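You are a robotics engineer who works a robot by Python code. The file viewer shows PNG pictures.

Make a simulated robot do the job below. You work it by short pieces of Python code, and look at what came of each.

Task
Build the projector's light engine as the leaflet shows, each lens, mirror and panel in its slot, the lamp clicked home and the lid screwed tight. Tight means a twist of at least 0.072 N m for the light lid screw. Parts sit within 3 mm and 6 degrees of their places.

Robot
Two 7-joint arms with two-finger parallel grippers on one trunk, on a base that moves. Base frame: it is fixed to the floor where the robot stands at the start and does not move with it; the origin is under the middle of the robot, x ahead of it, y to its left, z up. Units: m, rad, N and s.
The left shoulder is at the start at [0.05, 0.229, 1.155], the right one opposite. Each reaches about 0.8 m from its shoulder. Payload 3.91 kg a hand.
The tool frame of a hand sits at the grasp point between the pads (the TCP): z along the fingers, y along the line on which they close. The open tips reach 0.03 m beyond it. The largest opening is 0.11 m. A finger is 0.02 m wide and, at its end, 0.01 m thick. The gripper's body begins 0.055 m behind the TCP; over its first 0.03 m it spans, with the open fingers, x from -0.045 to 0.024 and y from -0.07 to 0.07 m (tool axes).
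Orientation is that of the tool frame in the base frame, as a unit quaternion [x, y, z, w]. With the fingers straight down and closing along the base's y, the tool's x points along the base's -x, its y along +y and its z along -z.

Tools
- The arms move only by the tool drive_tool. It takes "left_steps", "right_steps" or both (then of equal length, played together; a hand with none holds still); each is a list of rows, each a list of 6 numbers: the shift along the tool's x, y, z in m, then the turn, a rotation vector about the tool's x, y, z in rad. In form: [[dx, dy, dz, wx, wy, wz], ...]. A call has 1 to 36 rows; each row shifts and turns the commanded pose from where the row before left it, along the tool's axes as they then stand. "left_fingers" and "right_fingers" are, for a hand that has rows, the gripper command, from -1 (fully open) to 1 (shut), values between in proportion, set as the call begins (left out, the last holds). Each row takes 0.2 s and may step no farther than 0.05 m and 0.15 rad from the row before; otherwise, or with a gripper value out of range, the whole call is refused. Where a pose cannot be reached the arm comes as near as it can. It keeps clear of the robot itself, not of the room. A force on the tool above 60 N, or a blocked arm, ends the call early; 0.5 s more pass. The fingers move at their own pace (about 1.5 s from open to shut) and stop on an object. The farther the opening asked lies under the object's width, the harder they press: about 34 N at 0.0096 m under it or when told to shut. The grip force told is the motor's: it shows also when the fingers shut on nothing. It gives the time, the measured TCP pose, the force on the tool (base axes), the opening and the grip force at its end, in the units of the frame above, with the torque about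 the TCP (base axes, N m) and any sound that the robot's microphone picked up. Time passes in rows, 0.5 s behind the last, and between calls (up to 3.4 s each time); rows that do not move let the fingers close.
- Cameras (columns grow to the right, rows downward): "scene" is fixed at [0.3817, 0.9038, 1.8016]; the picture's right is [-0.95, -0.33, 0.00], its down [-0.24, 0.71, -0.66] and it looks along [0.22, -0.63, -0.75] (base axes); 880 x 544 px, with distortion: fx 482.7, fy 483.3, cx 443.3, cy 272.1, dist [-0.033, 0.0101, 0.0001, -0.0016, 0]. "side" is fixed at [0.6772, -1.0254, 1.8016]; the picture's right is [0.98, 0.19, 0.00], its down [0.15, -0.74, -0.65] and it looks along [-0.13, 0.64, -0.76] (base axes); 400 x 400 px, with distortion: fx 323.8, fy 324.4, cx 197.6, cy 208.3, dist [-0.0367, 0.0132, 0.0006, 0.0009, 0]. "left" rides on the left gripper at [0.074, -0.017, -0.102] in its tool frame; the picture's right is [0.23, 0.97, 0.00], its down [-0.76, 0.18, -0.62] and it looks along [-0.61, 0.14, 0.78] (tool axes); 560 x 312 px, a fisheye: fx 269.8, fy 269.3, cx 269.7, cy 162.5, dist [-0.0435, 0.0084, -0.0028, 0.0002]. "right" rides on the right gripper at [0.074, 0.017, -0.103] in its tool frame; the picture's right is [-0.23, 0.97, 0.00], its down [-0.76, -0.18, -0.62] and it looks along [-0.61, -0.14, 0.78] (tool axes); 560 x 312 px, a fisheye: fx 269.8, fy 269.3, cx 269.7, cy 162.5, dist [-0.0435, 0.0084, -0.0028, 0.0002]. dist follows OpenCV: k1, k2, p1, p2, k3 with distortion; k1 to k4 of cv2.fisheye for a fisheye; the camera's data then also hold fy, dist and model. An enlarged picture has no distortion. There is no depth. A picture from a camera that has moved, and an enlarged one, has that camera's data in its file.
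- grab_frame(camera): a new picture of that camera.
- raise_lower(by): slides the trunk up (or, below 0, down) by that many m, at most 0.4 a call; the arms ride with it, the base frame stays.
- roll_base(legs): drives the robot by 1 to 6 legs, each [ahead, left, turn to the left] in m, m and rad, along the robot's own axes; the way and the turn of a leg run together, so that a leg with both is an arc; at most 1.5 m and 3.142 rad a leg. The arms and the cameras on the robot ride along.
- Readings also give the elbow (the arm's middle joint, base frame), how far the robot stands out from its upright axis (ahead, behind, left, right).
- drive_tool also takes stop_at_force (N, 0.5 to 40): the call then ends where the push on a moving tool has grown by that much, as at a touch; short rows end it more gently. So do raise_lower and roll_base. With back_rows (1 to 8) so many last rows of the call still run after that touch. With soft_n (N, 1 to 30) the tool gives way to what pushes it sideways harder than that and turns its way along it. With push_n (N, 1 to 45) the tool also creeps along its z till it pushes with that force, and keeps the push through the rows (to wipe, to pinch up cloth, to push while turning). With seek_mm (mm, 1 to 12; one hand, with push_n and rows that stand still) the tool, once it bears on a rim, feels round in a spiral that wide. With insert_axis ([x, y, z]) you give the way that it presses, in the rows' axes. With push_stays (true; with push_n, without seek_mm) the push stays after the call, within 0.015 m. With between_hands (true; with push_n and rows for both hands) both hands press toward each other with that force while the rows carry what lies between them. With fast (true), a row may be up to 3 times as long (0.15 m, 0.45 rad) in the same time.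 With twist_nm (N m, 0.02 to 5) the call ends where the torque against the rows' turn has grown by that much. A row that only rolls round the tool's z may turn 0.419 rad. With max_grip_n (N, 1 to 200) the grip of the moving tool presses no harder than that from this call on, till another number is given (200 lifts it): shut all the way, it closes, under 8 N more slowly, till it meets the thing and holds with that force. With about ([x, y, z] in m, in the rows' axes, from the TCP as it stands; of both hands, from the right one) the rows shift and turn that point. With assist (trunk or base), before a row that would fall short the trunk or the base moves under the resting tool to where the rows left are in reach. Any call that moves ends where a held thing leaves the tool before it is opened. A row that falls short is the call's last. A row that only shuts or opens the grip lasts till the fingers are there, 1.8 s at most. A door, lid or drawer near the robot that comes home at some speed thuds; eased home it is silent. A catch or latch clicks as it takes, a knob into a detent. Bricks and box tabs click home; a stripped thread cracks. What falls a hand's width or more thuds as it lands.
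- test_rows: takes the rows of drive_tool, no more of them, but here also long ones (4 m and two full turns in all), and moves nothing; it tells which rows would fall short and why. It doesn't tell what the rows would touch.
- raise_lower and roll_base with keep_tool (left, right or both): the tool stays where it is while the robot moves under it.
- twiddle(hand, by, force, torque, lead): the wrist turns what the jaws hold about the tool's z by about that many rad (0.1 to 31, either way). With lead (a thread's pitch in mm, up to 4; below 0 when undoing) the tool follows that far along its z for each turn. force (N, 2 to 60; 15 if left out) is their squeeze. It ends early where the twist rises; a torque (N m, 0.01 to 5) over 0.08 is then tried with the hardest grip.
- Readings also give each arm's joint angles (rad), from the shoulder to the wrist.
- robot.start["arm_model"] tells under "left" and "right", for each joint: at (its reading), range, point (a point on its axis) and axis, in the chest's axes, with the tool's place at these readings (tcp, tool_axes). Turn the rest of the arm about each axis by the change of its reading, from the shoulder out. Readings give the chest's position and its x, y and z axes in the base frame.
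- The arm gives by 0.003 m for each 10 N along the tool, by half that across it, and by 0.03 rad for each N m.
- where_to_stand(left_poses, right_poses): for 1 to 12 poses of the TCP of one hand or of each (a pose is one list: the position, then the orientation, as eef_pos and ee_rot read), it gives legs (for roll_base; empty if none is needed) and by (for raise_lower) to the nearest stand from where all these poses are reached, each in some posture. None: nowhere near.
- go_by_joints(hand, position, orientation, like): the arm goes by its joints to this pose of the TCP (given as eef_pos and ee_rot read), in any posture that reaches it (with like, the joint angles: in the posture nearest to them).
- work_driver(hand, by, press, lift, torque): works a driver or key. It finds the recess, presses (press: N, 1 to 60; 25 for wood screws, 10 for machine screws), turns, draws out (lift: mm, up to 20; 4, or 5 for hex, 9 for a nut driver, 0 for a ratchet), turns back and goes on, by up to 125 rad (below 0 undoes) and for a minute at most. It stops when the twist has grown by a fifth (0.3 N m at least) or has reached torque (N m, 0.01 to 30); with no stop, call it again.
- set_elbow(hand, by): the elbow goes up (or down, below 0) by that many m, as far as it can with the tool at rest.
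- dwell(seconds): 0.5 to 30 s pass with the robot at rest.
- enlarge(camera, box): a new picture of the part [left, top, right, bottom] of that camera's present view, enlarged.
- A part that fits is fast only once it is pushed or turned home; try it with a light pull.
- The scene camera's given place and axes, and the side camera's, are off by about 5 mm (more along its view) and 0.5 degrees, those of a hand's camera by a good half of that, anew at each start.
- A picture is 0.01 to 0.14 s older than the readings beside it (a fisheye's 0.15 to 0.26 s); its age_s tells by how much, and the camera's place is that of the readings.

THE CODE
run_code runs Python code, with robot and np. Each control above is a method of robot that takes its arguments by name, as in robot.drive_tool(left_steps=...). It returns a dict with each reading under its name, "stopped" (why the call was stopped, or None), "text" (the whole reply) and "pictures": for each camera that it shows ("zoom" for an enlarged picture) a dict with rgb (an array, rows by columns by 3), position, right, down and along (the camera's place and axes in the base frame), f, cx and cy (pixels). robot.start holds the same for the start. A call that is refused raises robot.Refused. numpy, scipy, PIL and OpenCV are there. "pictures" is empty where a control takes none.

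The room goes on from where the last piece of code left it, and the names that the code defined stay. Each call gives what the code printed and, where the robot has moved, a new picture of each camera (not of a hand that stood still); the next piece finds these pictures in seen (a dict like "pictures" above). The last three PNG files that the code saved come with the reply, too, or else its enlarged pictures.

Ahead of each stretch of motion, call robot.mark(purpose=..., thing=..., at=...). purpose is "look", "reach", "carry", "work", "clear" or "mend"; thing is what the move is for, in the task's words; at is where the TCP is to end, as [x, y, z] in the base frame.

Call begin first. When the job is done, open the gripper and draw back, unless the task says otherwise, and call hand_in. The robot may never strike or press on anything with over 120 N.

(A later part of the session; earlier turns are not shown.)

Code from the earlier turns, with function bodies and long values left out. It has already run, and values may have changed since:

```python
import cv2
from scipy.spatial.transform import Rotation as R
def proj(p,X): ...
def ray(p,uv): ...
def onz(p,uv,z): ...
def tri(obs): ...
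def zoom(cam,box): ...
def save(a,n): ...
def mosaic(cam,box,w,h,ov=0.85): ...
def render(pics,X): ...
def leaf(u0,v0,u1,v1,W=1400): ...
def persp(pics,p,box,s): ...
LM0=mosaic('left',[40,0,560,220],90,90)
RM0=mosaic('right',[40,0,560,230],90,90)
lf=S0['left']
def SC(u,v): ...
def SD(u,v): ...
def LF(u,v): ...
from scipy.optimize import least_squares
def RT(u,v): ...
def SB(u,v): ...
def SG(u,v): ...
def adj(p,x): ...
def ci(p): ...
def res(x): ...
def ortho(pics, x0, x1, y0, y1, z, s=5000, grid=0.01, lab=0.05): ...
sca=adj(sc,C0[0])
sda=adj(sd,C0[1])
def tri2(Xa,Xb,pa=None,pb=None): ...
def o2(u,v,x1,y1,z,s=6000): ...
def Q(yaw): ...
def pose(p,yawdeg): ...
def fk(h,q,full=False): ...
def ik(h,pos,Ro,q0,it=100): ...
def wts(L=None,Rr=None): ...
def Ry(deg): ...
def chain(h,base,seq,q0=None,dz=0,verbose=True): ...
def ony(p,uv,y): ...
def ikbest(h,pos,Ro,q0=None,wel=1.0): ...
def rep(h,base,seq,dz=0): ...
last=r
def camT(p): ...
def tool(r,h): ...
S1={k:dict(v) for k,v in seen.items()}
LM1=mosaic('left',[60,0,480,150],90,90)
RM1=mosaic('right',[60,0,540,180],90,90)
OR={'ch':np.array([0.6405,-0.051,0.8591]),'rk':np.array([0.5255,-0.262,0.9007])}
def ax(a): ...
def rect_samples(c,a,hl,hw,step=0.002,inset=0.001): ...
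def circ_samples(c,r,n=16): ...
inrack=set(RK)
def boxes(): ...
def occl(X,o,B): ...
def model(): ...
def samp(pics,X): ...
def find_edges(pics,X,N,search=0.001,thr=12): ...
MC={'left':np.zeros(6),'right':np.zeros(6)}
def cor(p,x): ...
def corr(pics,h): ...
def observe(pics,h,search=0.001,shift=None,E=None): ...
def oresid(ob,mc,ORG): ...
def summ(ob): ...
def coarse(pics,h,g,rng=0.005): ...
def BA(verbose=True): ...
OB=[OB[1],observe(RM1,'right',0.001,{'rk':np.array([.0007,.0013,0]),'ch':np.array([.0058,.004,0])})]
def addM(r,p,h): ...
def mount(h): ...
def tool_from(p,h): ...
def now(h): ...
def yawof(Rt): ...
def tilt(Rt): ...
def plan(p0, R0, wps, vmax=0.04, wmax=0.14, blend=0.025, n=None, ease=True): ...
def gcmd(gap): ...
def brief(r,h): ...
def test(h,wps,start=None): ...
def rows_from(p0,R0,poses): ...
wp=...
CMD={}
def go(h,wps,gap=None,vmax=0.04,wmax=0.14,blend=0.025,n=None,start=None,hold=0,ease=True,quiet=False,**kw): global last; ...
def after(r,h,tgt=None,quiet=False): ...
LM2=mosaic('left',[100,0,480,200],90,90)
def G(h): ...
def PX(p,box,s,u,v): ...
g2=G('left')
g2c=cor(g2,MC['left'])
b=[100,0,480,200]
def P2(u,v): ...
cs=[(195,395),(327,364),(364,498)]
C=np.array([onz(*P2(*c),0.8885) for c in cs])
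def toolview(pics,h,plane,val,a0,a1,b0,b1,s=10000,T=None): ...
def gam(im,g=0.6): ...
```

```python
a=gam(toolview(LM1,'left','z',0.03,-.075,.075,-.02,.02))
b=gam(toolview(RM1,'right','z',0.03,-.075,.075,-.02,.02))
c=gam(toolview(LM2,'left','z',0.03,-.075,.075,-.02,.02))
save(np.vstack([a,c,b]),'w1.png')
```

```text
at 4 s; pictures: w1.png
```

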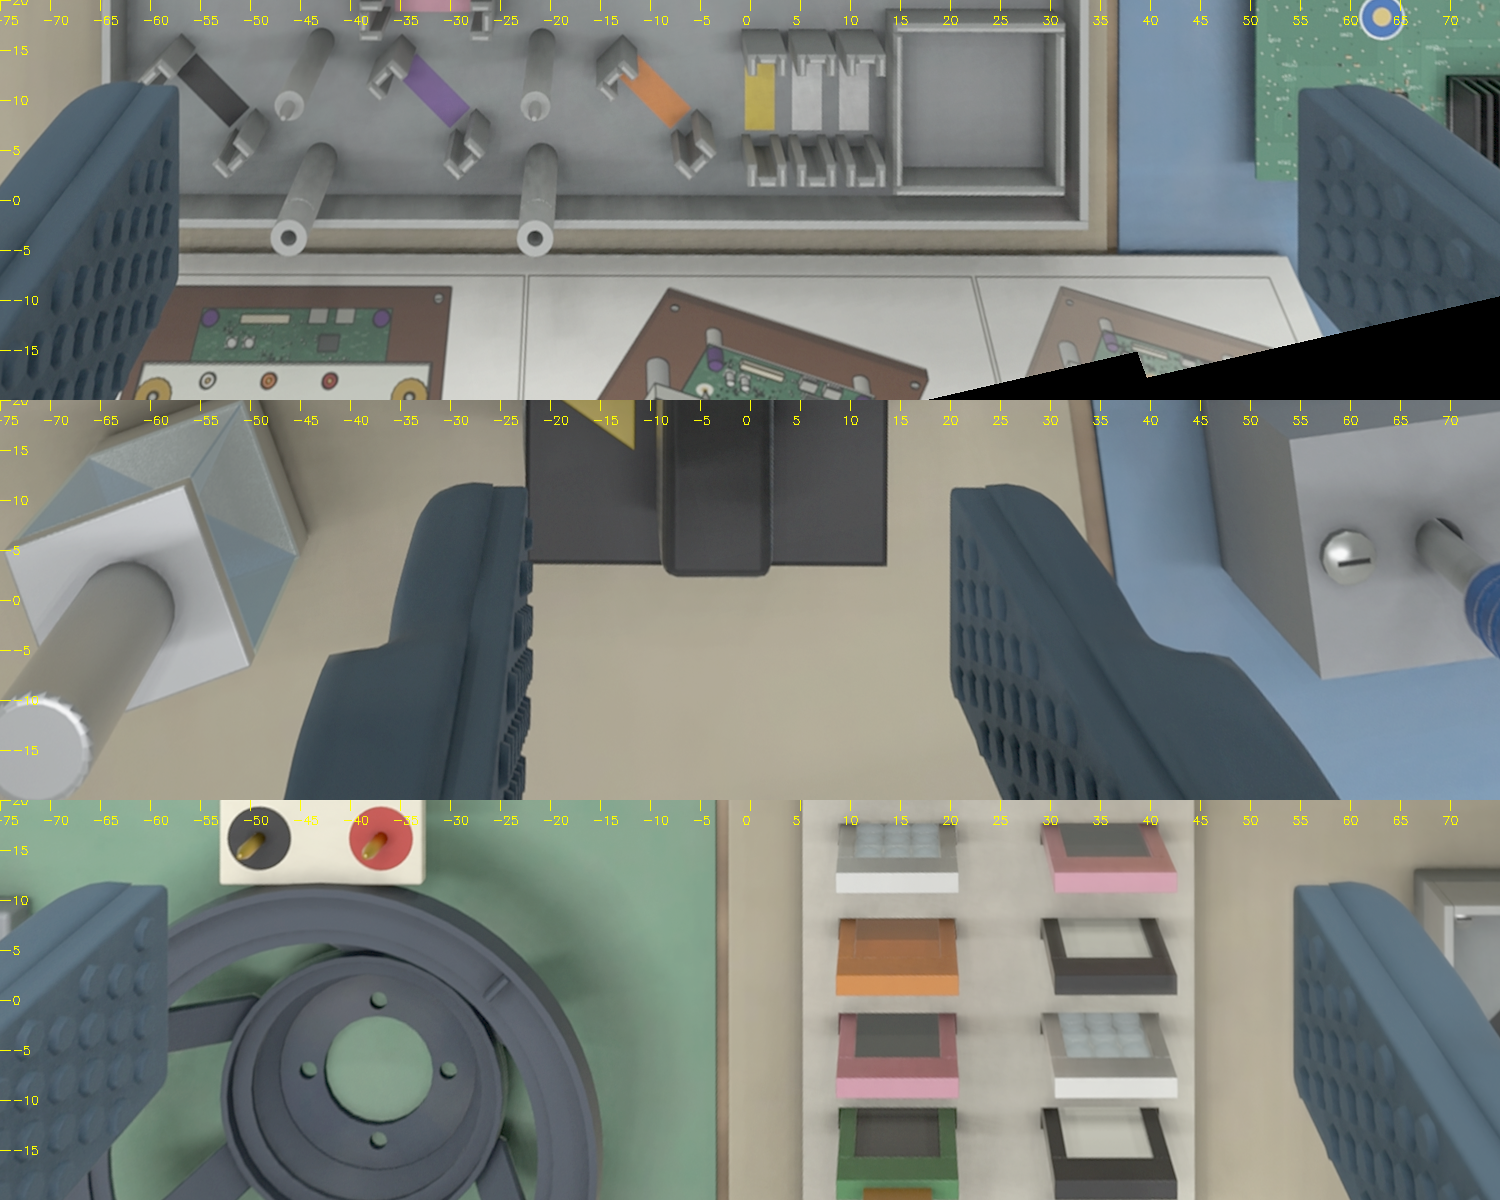

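```python
TIP={}
for h,p,ap in (('left',S1['left'],[.0014,-.0012,.030]),('right',S1['right'],[.0015,-.00195,.030])):
    t,Rt=tool_from(p,h);c,Rc=camT(cor(p,MC[h]));TIP[h]=Rc.T@(t+Rt@np.array(ap)-c)
TIP['right']/=1.006
def tipres(h,mc):
    t,Rm=mount(h);return t+Rm@(mc[:3]+R.from_rotvec(mc[3:]).as_matrix()@TIP[h])-np.array([0,0,.03])
def BA(verbose=True):
    def unp(x): return {'left':x[:6],'right':x[6:12]},{'ch':x[12:15],'rk':x[15:18]}
    n=len(OB)
    def f(x):
        mc,O=unp(x);r=[x[:12]/np.tile([.0025]*3+[.005]*3,2),[(O['ch'][2]-.8591)/.003,(O['rk'][2]-O['ch'][2]-.0416)/.001]]
        for h in mc: r.append(tipres(h,mc[h])/np.array([.0005,.0003,.0008]))
        for i,ob in enumerate(OB):
            dx=x[18+6*i:24+6*i];r.append(dx/np.array([.0001]*3+[.0002]*3))
            if len(ob['d'])==0: continue
            e=oresid(ob,mc[ob['h']]+dx,O)/1e-4
            r.append(np.sign(e)*np.sqrt(np.log1p(e*e))*np.where(ob['g']=='rk',0.35,0.6))
        return np.concatenate(r)
    x0=np.r_[MC['left'],MC['right'],OR['ch'],OR['rk'],np.zeros(6*n)]
    s=least_squares(f,x0,x_scale=1e-3,max_nfev=40)
    mc,O=unp(s.x)
    for h in MC: MC[h]=mc[h].copy()
    for g in OR: OR[g]=O[g].copy()
    if verbose:
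        sd_=np.sqrt(np.diag(np.linalg.inv(s.jac.T@s.jac)))
        print('MC',{h:(MC[h]*1000).round(2) for h in MC},'\nOR',{g:OR[g].round(5) for g in OR},'\nsd',(sd_[:18]*1000).round(2),'tip',{h:(tipres(h,MC[h])*1000).round(2) for h in MC})
        print('per view',[(ob['h'][0],len(ob['d']),round(float(np.median(abs(oresid(ob,MC[ob['h']]+s.x[18+6*i:24+6*i],OR))))*1000,3)) for i,ob in enumerate(OB) if len(ob['d'])])
        print('pose dev',(np.abs(s.x[18:]).reshape(-1,6).max(1)*1000).round(2))
def tool_from(p,h):
    c,Rc=camT(p);t,Rm=mount(h);Rt=Rc@Rm.T
    c2,Rc2=camT(cor(p,MC[h]));return c2+Rc2@TIP[h]-Rt[:,2]*0.03,Rt
BA()
g2c=cor(g2,MC['left']);b=[100,0,480,200]
cs=[(640,184),(955,256),(871,521),(590,465)]
for z in (0.894,0.896,0.898):
    C=np.array([onz(*P2(*c),z) for c in cs]);print(z,C.mean(0).round(4),[round(float(np.linalg.norm(C[i]-C[i-1])),4) for i in range(4)])
LM0c=corr(LM0,'left');lfc=cor(lf,MC['left'])
print(tri([P2(955,256),(lfc,LF(1133,271)[1])]),tri([P2(871,521),(lfc,LF(1088,356)[1])]),tri([P2(215,530),(lfc,LF(875,314)[1])]))
print(now('left'))
```

```text
MC {'left': array([ 2.47,  3.21,  2.42, -8.23, -3.72,  0.01]), 'right': array([-0.48, -1.04,  1.22, -3.14,  0.29,  1.09])} 
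OR {'ch': array([ 0.64765, -0.04836,  0.85942]), 'rk': array([ 0.52772, -0.26129,  0.89913])} 
sd [0.28 0.5  0.49 0.95 0.54 0.37 0.26 0.49 0.48 0.78 0.38 0.32 0.41 0.26
 0.56 0.4  0.26 0.57] tip {'left': array([-0.11,  0.16,  0.26]), 'right': array([ 0.23, -0.21, -0.39])}
per view [('l', 680, 0.056), ('r', 650, 0.071)]
pose dev [0.02 0.03]
0.894 [0.4781 0.122  0.894 ] [0.05, 0.0497, 0.0497, 0.049]
0.896 [0.4773 0.1219 0.896 ] [0.0495, 0.0492, 0.0492, 0.0485]
0.898 [0.4765 0.1219 0.898 ] [0.0489, 0.0486, 0.0487, 0.0479]
(array([0.45997397, 0.15107764, 0.8876563 ]), array([0.0013, 0.0013])) (array([0.5089664 , 0.14399923, 0.89026457]), array([0.0007, 0.0007])) (array([0.50388019, 0.03419699, 0.91593942]), array([0.0011, 0.0011]))
(array([0.47871831, 0.12049769, 0.97444771]), array([[-9.90995872e-01,  1.33858032e-01,  3.03446163e-03],
       [ 1.33858217e-01,  9.91000483e-01, -1.42972056e-04],
       [-3.02629090e-03,  2.64502906e-04, -9.99995386e-01]]))
at 4 s; pictures: none, as the robot has not moved
```

```python
sh={g:coarse(LM0,'left',g) for g in OR};print(sh)
ob0=observe(LM0,'left',0.001,sh);print(len(ob0['d']));summ(ob0)
inrack_b=set(inrack)
sh={g:coarse(RM0,'right',g,0.008) for g in OR};print(sh)
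ob0r=observe(RM0,'right',0.001,sh);print(len(ob0r['d']));summ(ob0r)
save(np.vstack([ortho(corr(LM0,'left'),0.58,0.79,-0.17,0.18,0.8594,4000)]),'w1.png')
save(ortho(corr(RM0,'right'),0.49,0.73,-0.37,-0.22,0.8991),'w2.png')
```

```text
{'ch': array([ 0.0025, -0.0015,  0.    ]), 'rk': array([ 0.0015, -0.0025,  0.    ])}
61
r_orange 20 [ 1.38 -2.55 -0.05] mad 0.08
r_pC 12 [ 1.59 -2.91 -0.12] mad 0.09
r_wB 29 [ 1.22 -2.39  0.04] mad 0.07
{'ch': array([0.0005, 0.008 , 0.    ]), 'rk': array([ 0.008 , -0.0065,  0.    ])}
6
at 4 s; pictures: w1.png, w2.png
```

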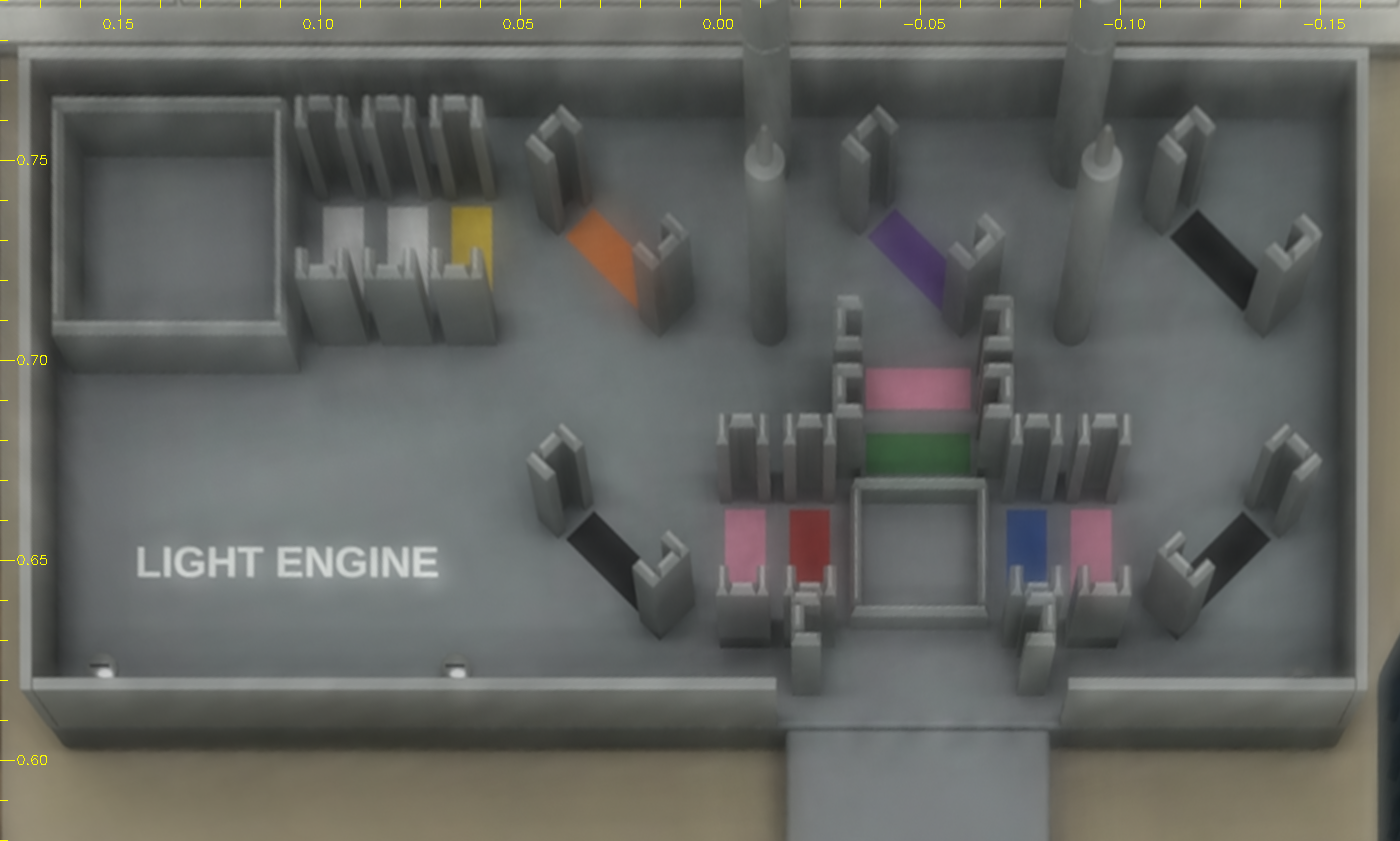

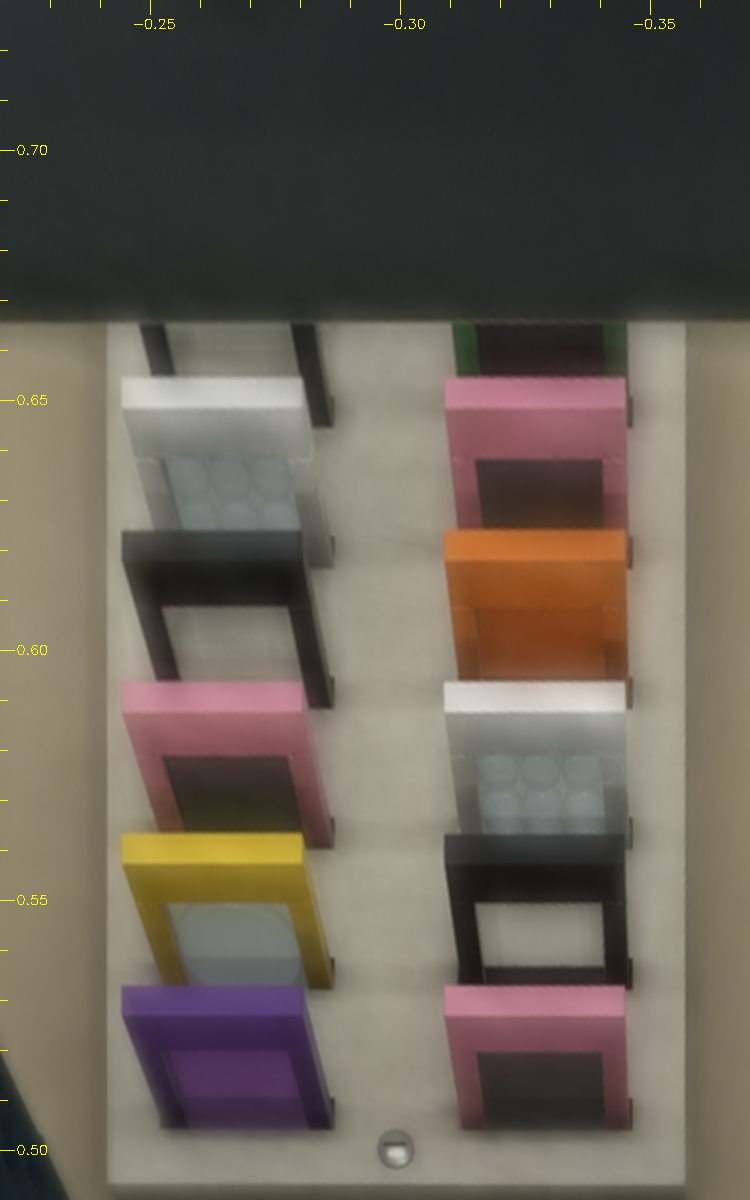

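```python
go('left',[([.4778,.122,.9275],Ry(-7.45))],vmax=0.025,blend=0.008)
def look(h,box=(170,20,380,190),s=6):
    M=mosaic(h,list(box),90,90);g=G(h);return M,persp(M,g,box,s)
M,im=look('left');save(gam(im,.7),'w1.png')
save(gam(toolview(M,'left','z',now('left')[0][2]-0.895,-.04,.04,-.04,.035)),'w2.png')
```

```text
left t 4.9 stopped None pos [0.4768, 0.1189, 0.9283] F [1.0, -0.4, 0.1] T [0.04, 0.0, 0.01] gap 0.0407 grip 0.1 q [1.665, 0.592, -1.81, 2.267, -1.632, 1.379, -1.593]
    ["left joints allow a turn about the tool's z of: [1.396, -4.538]"]
   at [0.4766 0.1206 0.9273] yaw -7.20 tilt [0.18 0.12] err mm [-1.17 -1.44 -0.24] rot mrad [ 2.1 -3.2  4.4]
at 5 s; pictures: scene, left, side, w1.png, w2.png
```

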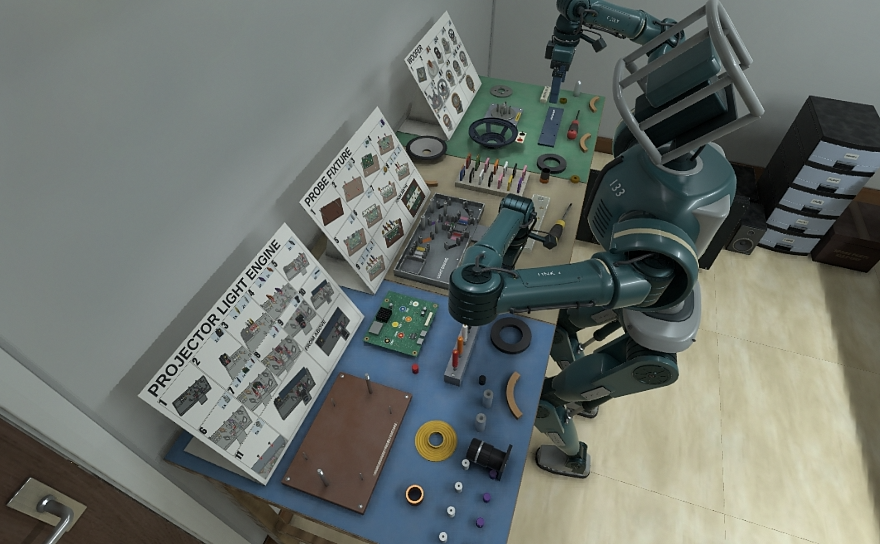

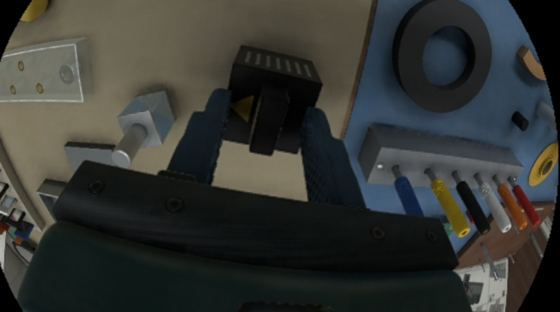

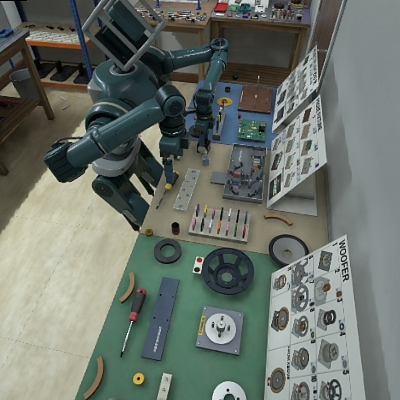

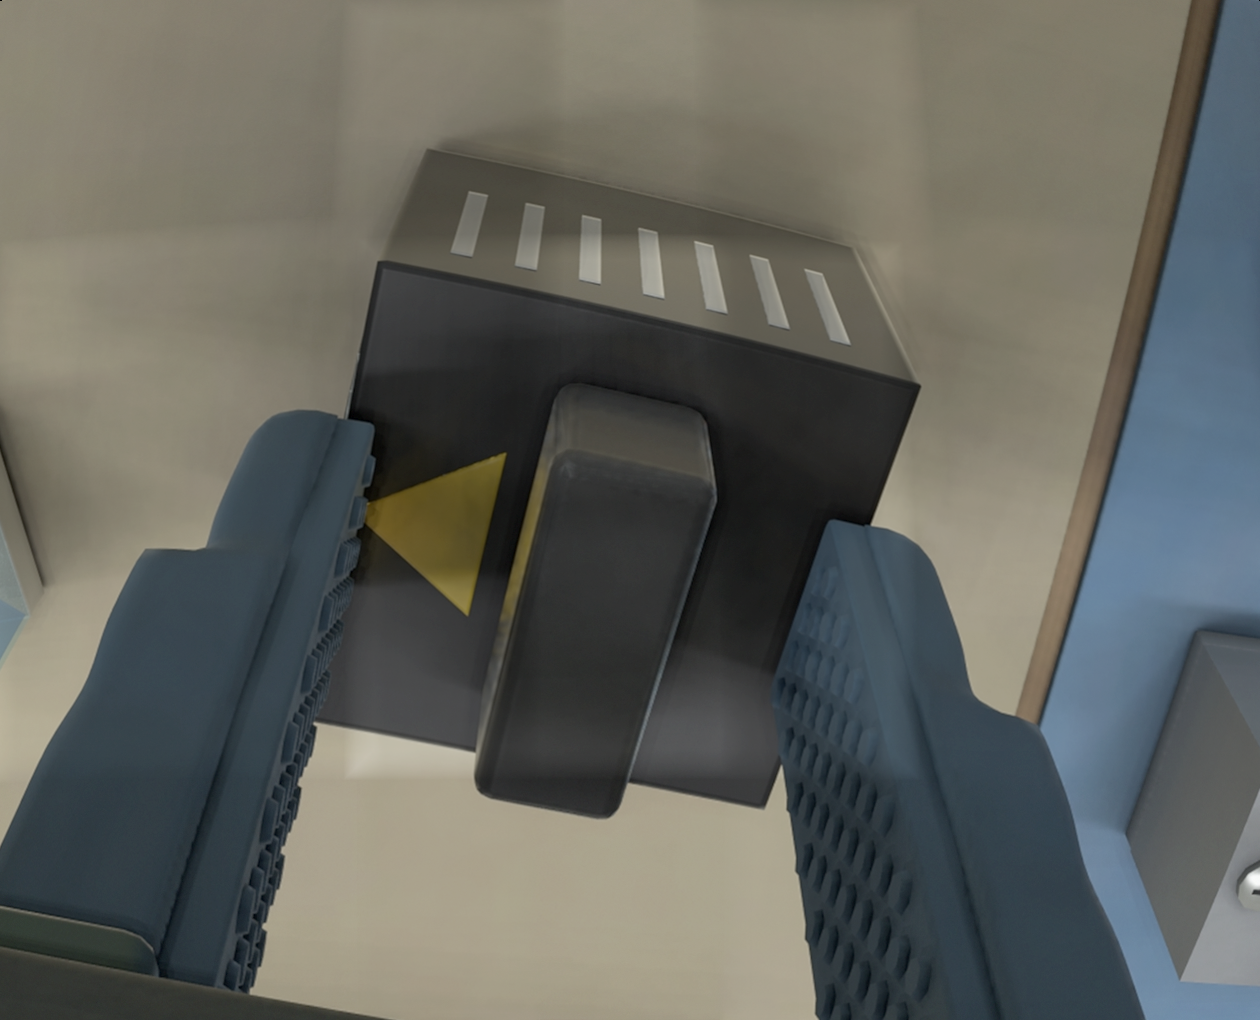

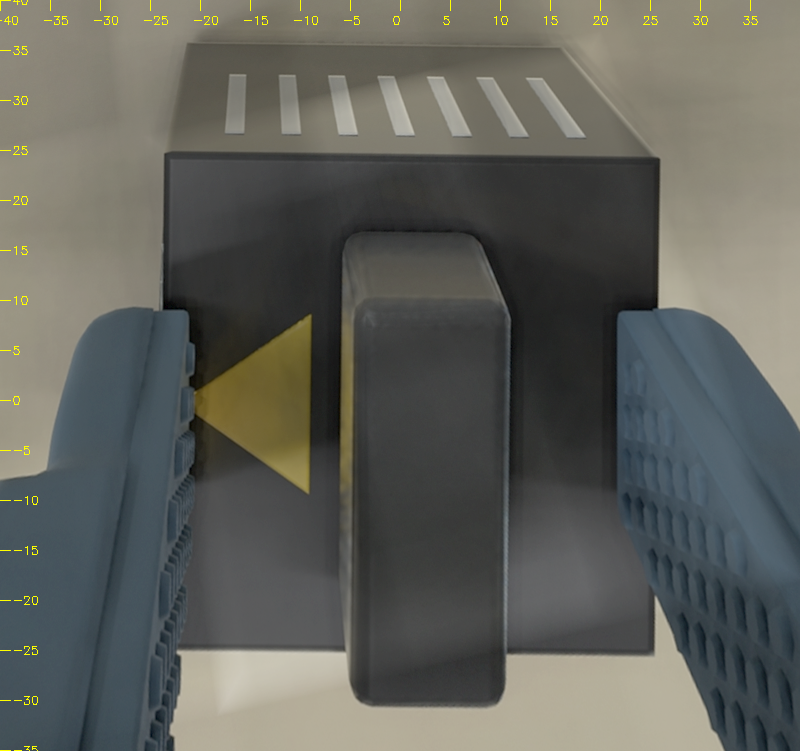

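```python
def grip(h,gap,**kw):
    global last
    r=robot.drive_tool(**{h+'_steps':[[0.]*6],h+'_fingers':gcmd(gap)},**kw);last=r;after(r,h);return r
r=grip('left',0.0)
assert 0.009<r['left_finger_gap']<0.016
seat=OR['ch']+[.075,.182,0]
robot.mark(purpose='carry',thing='lamp',at=[float(seat[0]),float(seat[1]),0.936])
p,Rt=now('left')
go('left',[([p[0],p[1],.985],Rt),([seat[0],seat[1],.985],Ry(0)),([seat[0],seat[1],.958],Ry(0))],vmax=0.04,blend=0.025)
M,im=look('left',(130,0,400,200),5);save(gam(im,.7),'w1.png')
```

```text
left t 5.7 stopped None pos [0.4773, 0.1203, 0.9292] F [0.2, -0.8, 0.1] T [-0.02, -0.01, -0.01] gap 0.0132 grip 33.9 q [1.667, 0.592, -1.808, 2.269, -1.63, 1.381, -1.593]
    ["left joints allow a turn about the tool's z of: [1.396, -4.538]"]
   at [0.4781 0.1213 0.9278] yaw -7.27 tilt [0.23 0.04]
left t 8.7 stopped None pos [0.7189, 0.1324, 0.9586] F [0.1, -0.6, -1.5] T [-0.01, 0.03, 0.0] gap 0.0133 grip 33.9 q [1.639, 0.368, -1.716, 1.262, -1.468, 1.477, -2.26]
    ["left joints allow a turn about the tool's z of: [0.698, -5.411]"]
   at [0.7194 0.1322 0.9585] yaw -0.13 tilt [-0.21 -0.17] err mm [-3.21 -1.44  0.48] rot mrad [-3.   3.7 -2.3]
at 9 s; pictures: scene, left, side, w1.png
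```

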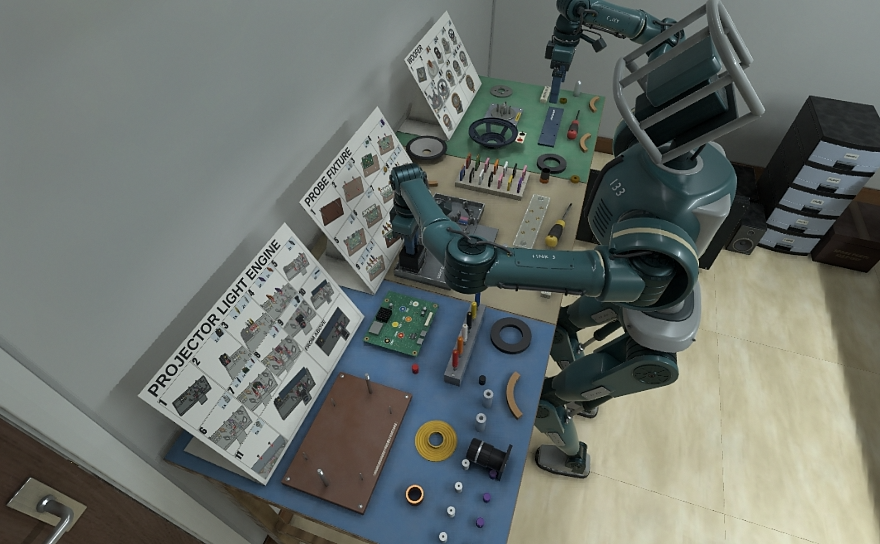

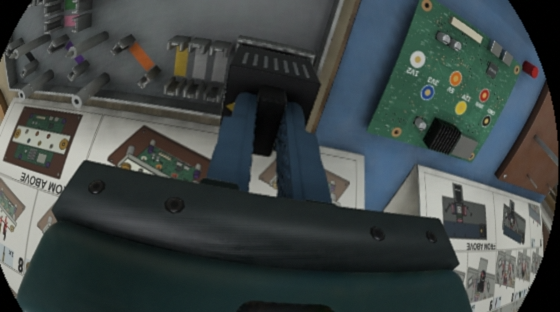

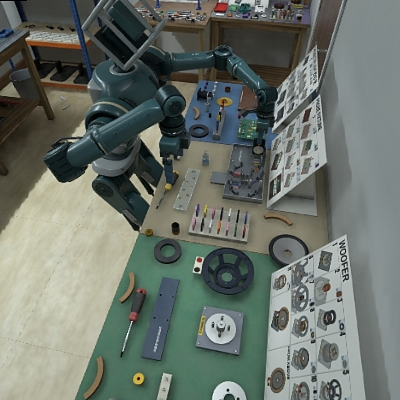

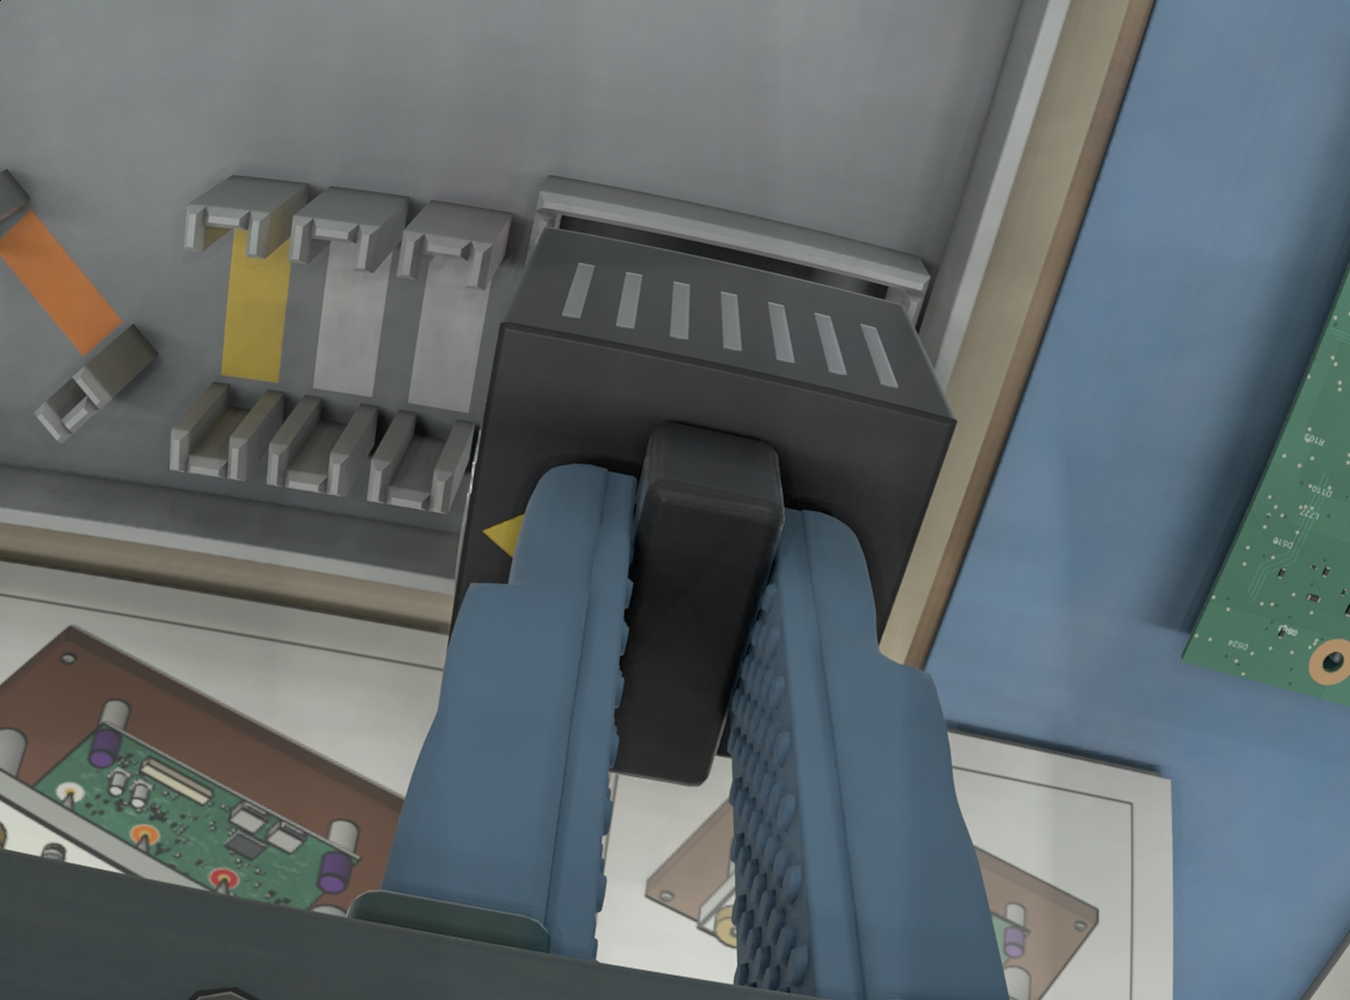

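```python
LM3=mosaic('left',[0,0,340,130],90,90)
sh={'ch':coarse(LM3,'left','ch',0.003)};print(sh)
ob3=observe(LM3,'left',0.001,sh);summ(ob3)
p,Rt=now('left')
zb=p[2]-(0.9278-0.851)
print('lamp bottom z',zb)
a=ortho(corr(M,'left'),0.685,0.73,0.095,0.17,zb,14000,0.005,0.01);b_=ortho(corr(M,'left'),0.685,0.73,0.095,0.17,0.8594+0.012,14000,0.005,0.01)
save(np.vstack([a,b_]),'w1.png')
save(gam(toolview(M,'left','z',0.9278-0.895,-.04,.04,-.04,.035)),'w2.png')
```

```text
{'ch': array([-0.0015, -0.001 ,  0.    ])}
blue 21 [-1.62 -1.36  0.  ] mad 0.03
green 8 [-1.46  0.    0.04] mad 0.02
m1 27 [-1.63 -1.07 -0.04] mad 0.01
m2 25 [-1.65 -1.42 -0.  ] mad 0.02
m3 8 [ 0.36 -0.36 -0.08] mad 0.06
orange 36 [-1.05 -1.18  0.06] mad 0.02
pF 13 [-1.43 -1.6   0.02] mad 0.04
pL 29 [-1.61 -1.23  0.04] mad 0.05
pR 36 [-1.64 -1.49  0.04] mad 0.04
post+1 16 [-1.25 -1.87 -0.05] mad 0.05
post-1 15 [-1.48 -2.09 -0.19] mad 0.07
purple 8 [-1.11 -1.5   0.08] mad 0.03
red 35 [-1.61 -1.19 -0.02] mad 0.02
w1 25 [-0.91 -0.73  0.05] mad 0.00
w2 25 [-0.93 -0.86  0.06] mad 0.01
yellow 25 [-0.93 -0.97  0.05] mad 0.01
lamp bottom z 0.8816773883547588
at 9 s; pictures: w1.png, w2.png
```

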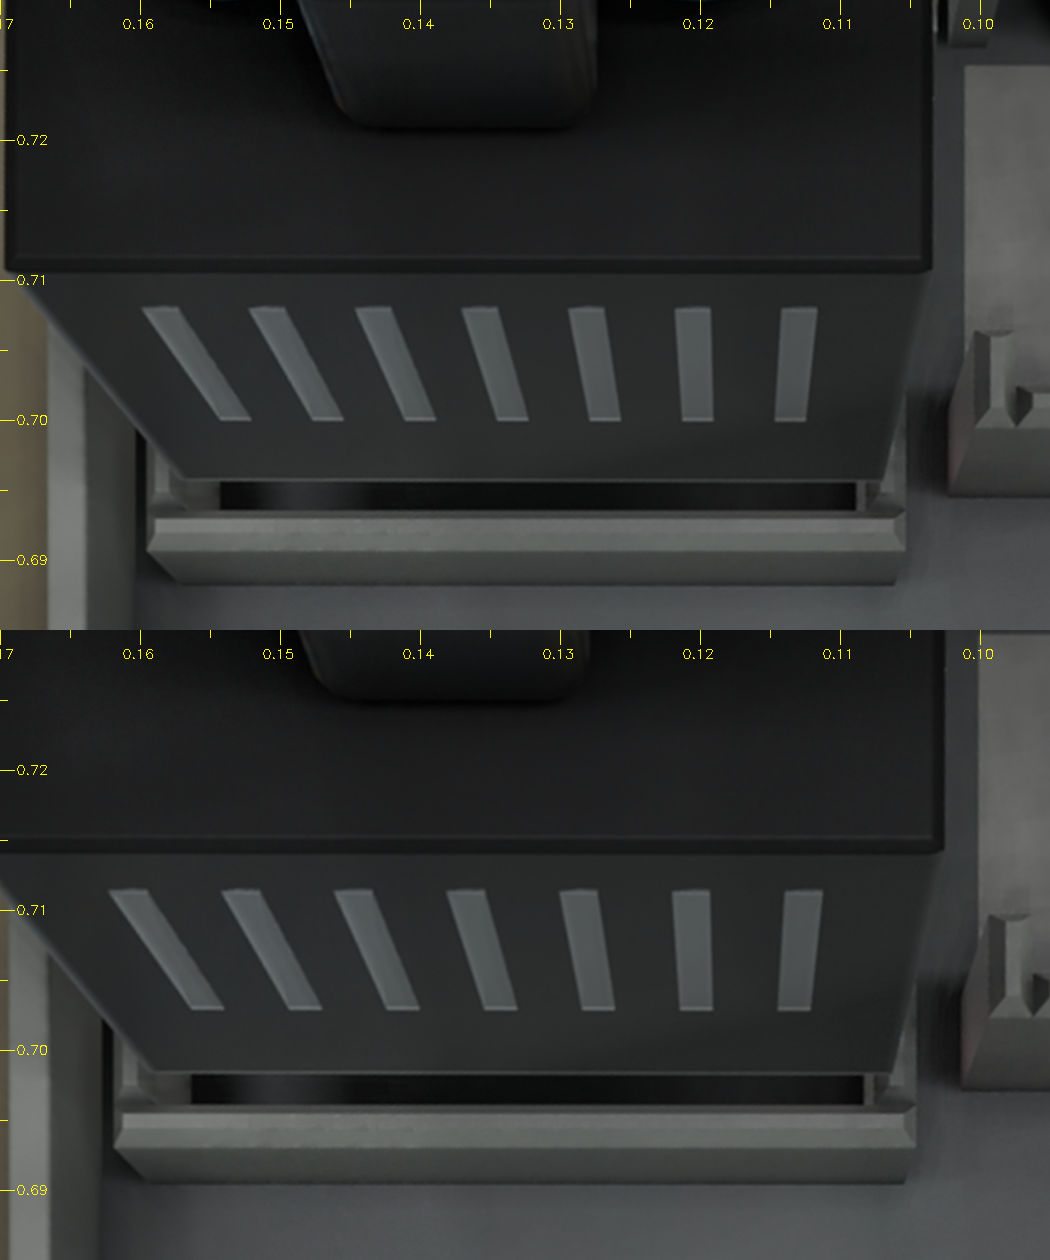

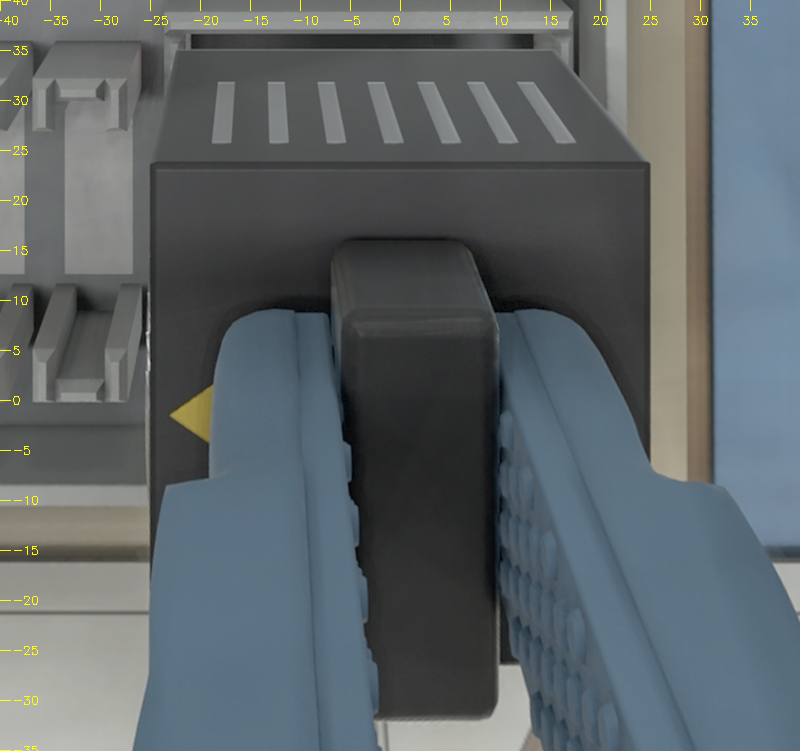

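```python
OB.append(ob3);BA()
def pnp(ob,grp='ch',verbose=True):
    m=ob['g']==grp;o=dict(ob)
    for k in ('dirs','Xl','N','g','name'): o[k]=ob[k][m]
    def f(x):
        e=oresid(o,MC[ob['h']]+x,OR)/1e-4
        return np.r_[np.sign(e)*np.sqrt(np.log1p(e*e))*.6,x/np.array([.001]*3+[.002]*3)]
    s=least_squares(f,np.zeros(6),x_scale=1e-3)
    if verbose: print('pnp',m.sum(),(s.x*1000).round(2),'mad %.3f'%(np.median(abs(oresid(o,MC[ob['h']]+s.x,OR)))*1000))
    return s.x
for ob in OB: pnp(ob,'ch' if ob['h']=='left' else 'rk')
summ(ob3)
```

```text
MC {'left': array([ 2.6 ,  3.58,  2.99, -5.95, -3.54, -0.56]), 'right': array([-0.97, -0.69,  0.67, -1.96,  0.56,  0.39])} 
OR {'ch': array([ 0.64675, -0.04861,  0.85969]), 'rk': array([ 0.5272 , -0.26161,  0.89927])} 
sd [0.25 0.45 0.48 0.42 0.32 0.28 0.24 0.49 0.48 0.77 0.37 0.29 0.37 0.23
 0.55 0.36 0.23 0.56] tip {'left': array([-0.43,  0.59,  0.8 ]), 'right': array([ 0.54, -0.61, -0.95])}
per view [('l', 680, 0.081), ('r', 650, 0.073), ('l', 352, 0.062)]
pose dev [0.49 0.07 0.53]
pnp 368 [-0.13 -0.5  -1.21 -1.39 -0.25  0.65] mad 0.038
pnp 429 [ 0.03 -0.59  0.15 -1.16 -0.26  0.57] mad 0.066
pnp 352 [ 0.29  0.09  1.14  1.5  -1.   -0.67] mad 0.034
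blue 21 [-0.44 -0.67 -0.02] mad 0.02
green 8 [-0.35  0.    0.03] mad 0.02
m1 27 [-0.5  -0.5  -0.05] mad 0.01
m2 25 [-0.47 -0.65 -0.01] mad 0.01
m3 8 [ 0.36 -0.36 -0.1 ] mad 0.06
orange 36 [-0.14 -0.5   0.04] mad 0.01
pF 13 [-0.36 -0.81  0.01] mad 0.03
pL 29 [-0.48 -0.61  0.03] mad 0.04
pR 36 [-0.45 -0.76  0.03] mad 0.03
post+1 16 [-0.38 -0.89 -0.06] mad 0.05
post-1 15 [-0.53 -0.89 -0.2 ] mad 0.07
purple 8 [-0.14 -0.66  0.05] mad 0.01
red 35 [-0.46 -0.55 -0.03] mad 0.02
w1 25 [-0.1  -0.23  0.03] mad 0.00
w2 25 [-0.1  -0.31  0.04] mad 0.01
yellow 25 [-0.09 -0.38  0.03] mad 0.01
at 9 s; pictures: none, as the robot has not moved
```

```python
def locate(M,h,grp='ch',rng=0.004,verbose=True,add=False):
    sh={grp:coarse(M,h,grp,rng)};E=[e for e in model() if e[0]==grp]
    ob=observe(M,h,0.0012,sh,E);dx=pnp(ob,grp,False)
    keep=MC[h].copy();MC[h]=keep+dx
    ob=observe(M,h,0.0005,None,E);MC[h]=keep
    dx=pnp(ob,grp,verbose)
    if add: OB.append(ob)
    Mc=[cor(p,keep+dx) for p in M]
    c,Rc=camT(Mc[0]);t,Rm=mount(h);Rt=Rc@R.from_rotvec(keep[3:]).as_matrix().T@Rm.T
    return Mc,(c+Rc@TIP[h]-Rt[:,2]*.03,Rt)
def show(T): print('tool',T[0].round(4),'yaw %.2f'%yawof(T[1]),'tilt',tilt(T[1]))
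def chview(Mc,x0,x1,y0,y1,z,s=10000,grp='ch',g=0.7):
    o=OR[grp];xs=np.arange(x1,x0,-1/s);ys=np.arange(y1,y0,-1/s)
    Y,Xx=np.meshgrid(ys,xs);im=gam(render(Mc,o+np.stack([Xx,Y,np.full_like(Y,z)],-1)),g).copy()
    for x in np.arange(np.ceil(x0/.005)*.005,x1,.005):
        v=int(round((x1-x)*s));cv2.line(im,(0,v),(10,v),(255,255,0),1);cv2.putText(im,'%d'%round(x*1000),(12,v+4),0,0.4,(255,255,0),1)
    for y in np.arange(np.ceil(y0/.005)*.005,y1,.005):
        u=int(round((y1-y)*s));cv2.line(im,(u,0),(u,10),(255,255,0),1);cv2.putText(im,'%d'%round(y*1000),(u-10,24),0,0.4,(255,255,0),1)
    return im
LM1c,T1=locate(LM1,'left');LM3c,T3=locate(LM3,'left');show(T1);show(T3);show(now('left'))
print('tool in chassis',(T3[0]-OR['ch']).round(4))
save(np.vstack([np.hstack([chview(LM1c,.04,.11,.13,.22,0),chview(LM1c,.04,.11,.13,.22,0.014)]),np.hstack([chview(LM3c,.04,.11,.13,.22,0),chview(LM3c,.04,.11,.13,.22,0.014)])]),'w1.png')
```

```text
pnp 367 [-0.16 -0.51 -1.22 -1.42 -0.18  0.68] mad 0.035
pnp 352 [ 0.28  0.1   1.15  1.57 -0.97 -0.64] mad 0.034
tool [0.5847 0.0211 1.208 ] yaw 0.04 tilt [ 0.05 -0.01]
tool [0.7203 0.1327 0.9572] yaw -0.14 tilt [-0.28 -0.25]
tool [0.7197 0.1324 0.9581] yaw -0.13 tilt [-0.21 -0.17]
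tool in chassis [0.0736 0.1813 0.0975]
at 9 s; pictures: w1.png
```

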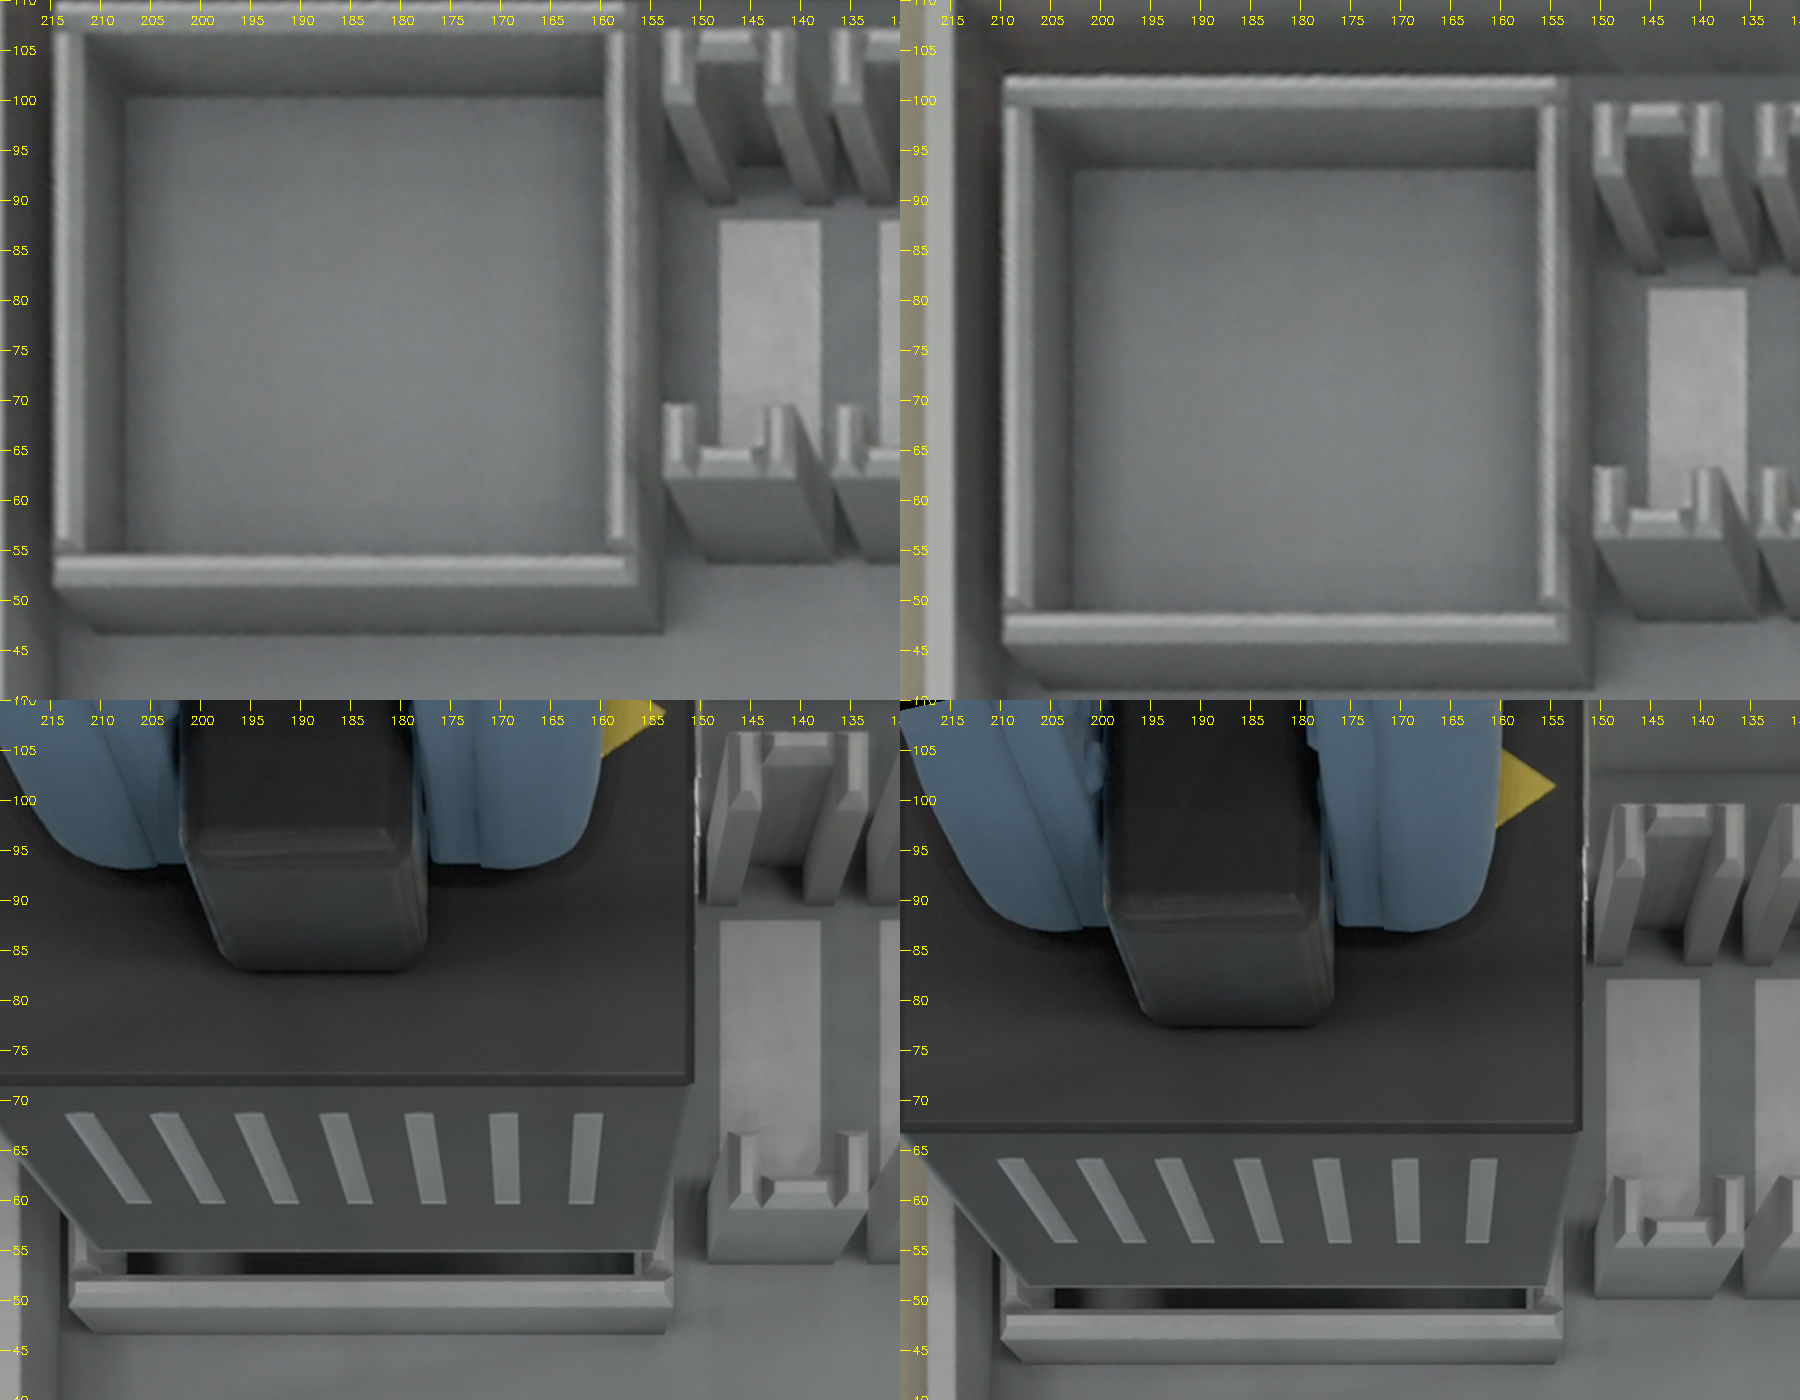

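```python
tg=OR['ch']+[.075-.0011,.182,.0925]
go('left',[(tg,Ry(0))],start=T3,n=2,ease=False)
M=mosaic('left',[0,0,340,130],90,90);Mc,T=locate(M,'left');show(T);print((T[0]-OR['ch']).round(4))
```

```text
left t 9.5 stopped None pos [0.7201, 0.1329, 0.9522] F [-0.1, 0.2, -0.9] T [0.03, 0.02, -0.03] gap 0.0133 grip 34.1 q [1.632, 0.363, -1.723, 1.257, -1.48, 1.471, -2.258]
    ["left joints allow a turn about the tool's z of: [0.698, -5.236]"]
   at [0.7196 0.132  0.9527] yaw -0.06 tilt [0.03 0.52] err mm [-1.05 -1.38  0.47] rot mrad [ 9.1 -0.5 -1.1]
pnp 335 [ 2.32  1.73  0.65  4.81 -5.93 -3.03] mad 0.039
tool [0.7205 0.1338 0.9529] yaw -0.14 tilt [-0.16  0.1 ]
[0.0737 0.1824 0.0932]
at 9 s; pictures: scene, left, side, 249_zoom.png, 250_zoom.png, 251_zoom.png
```

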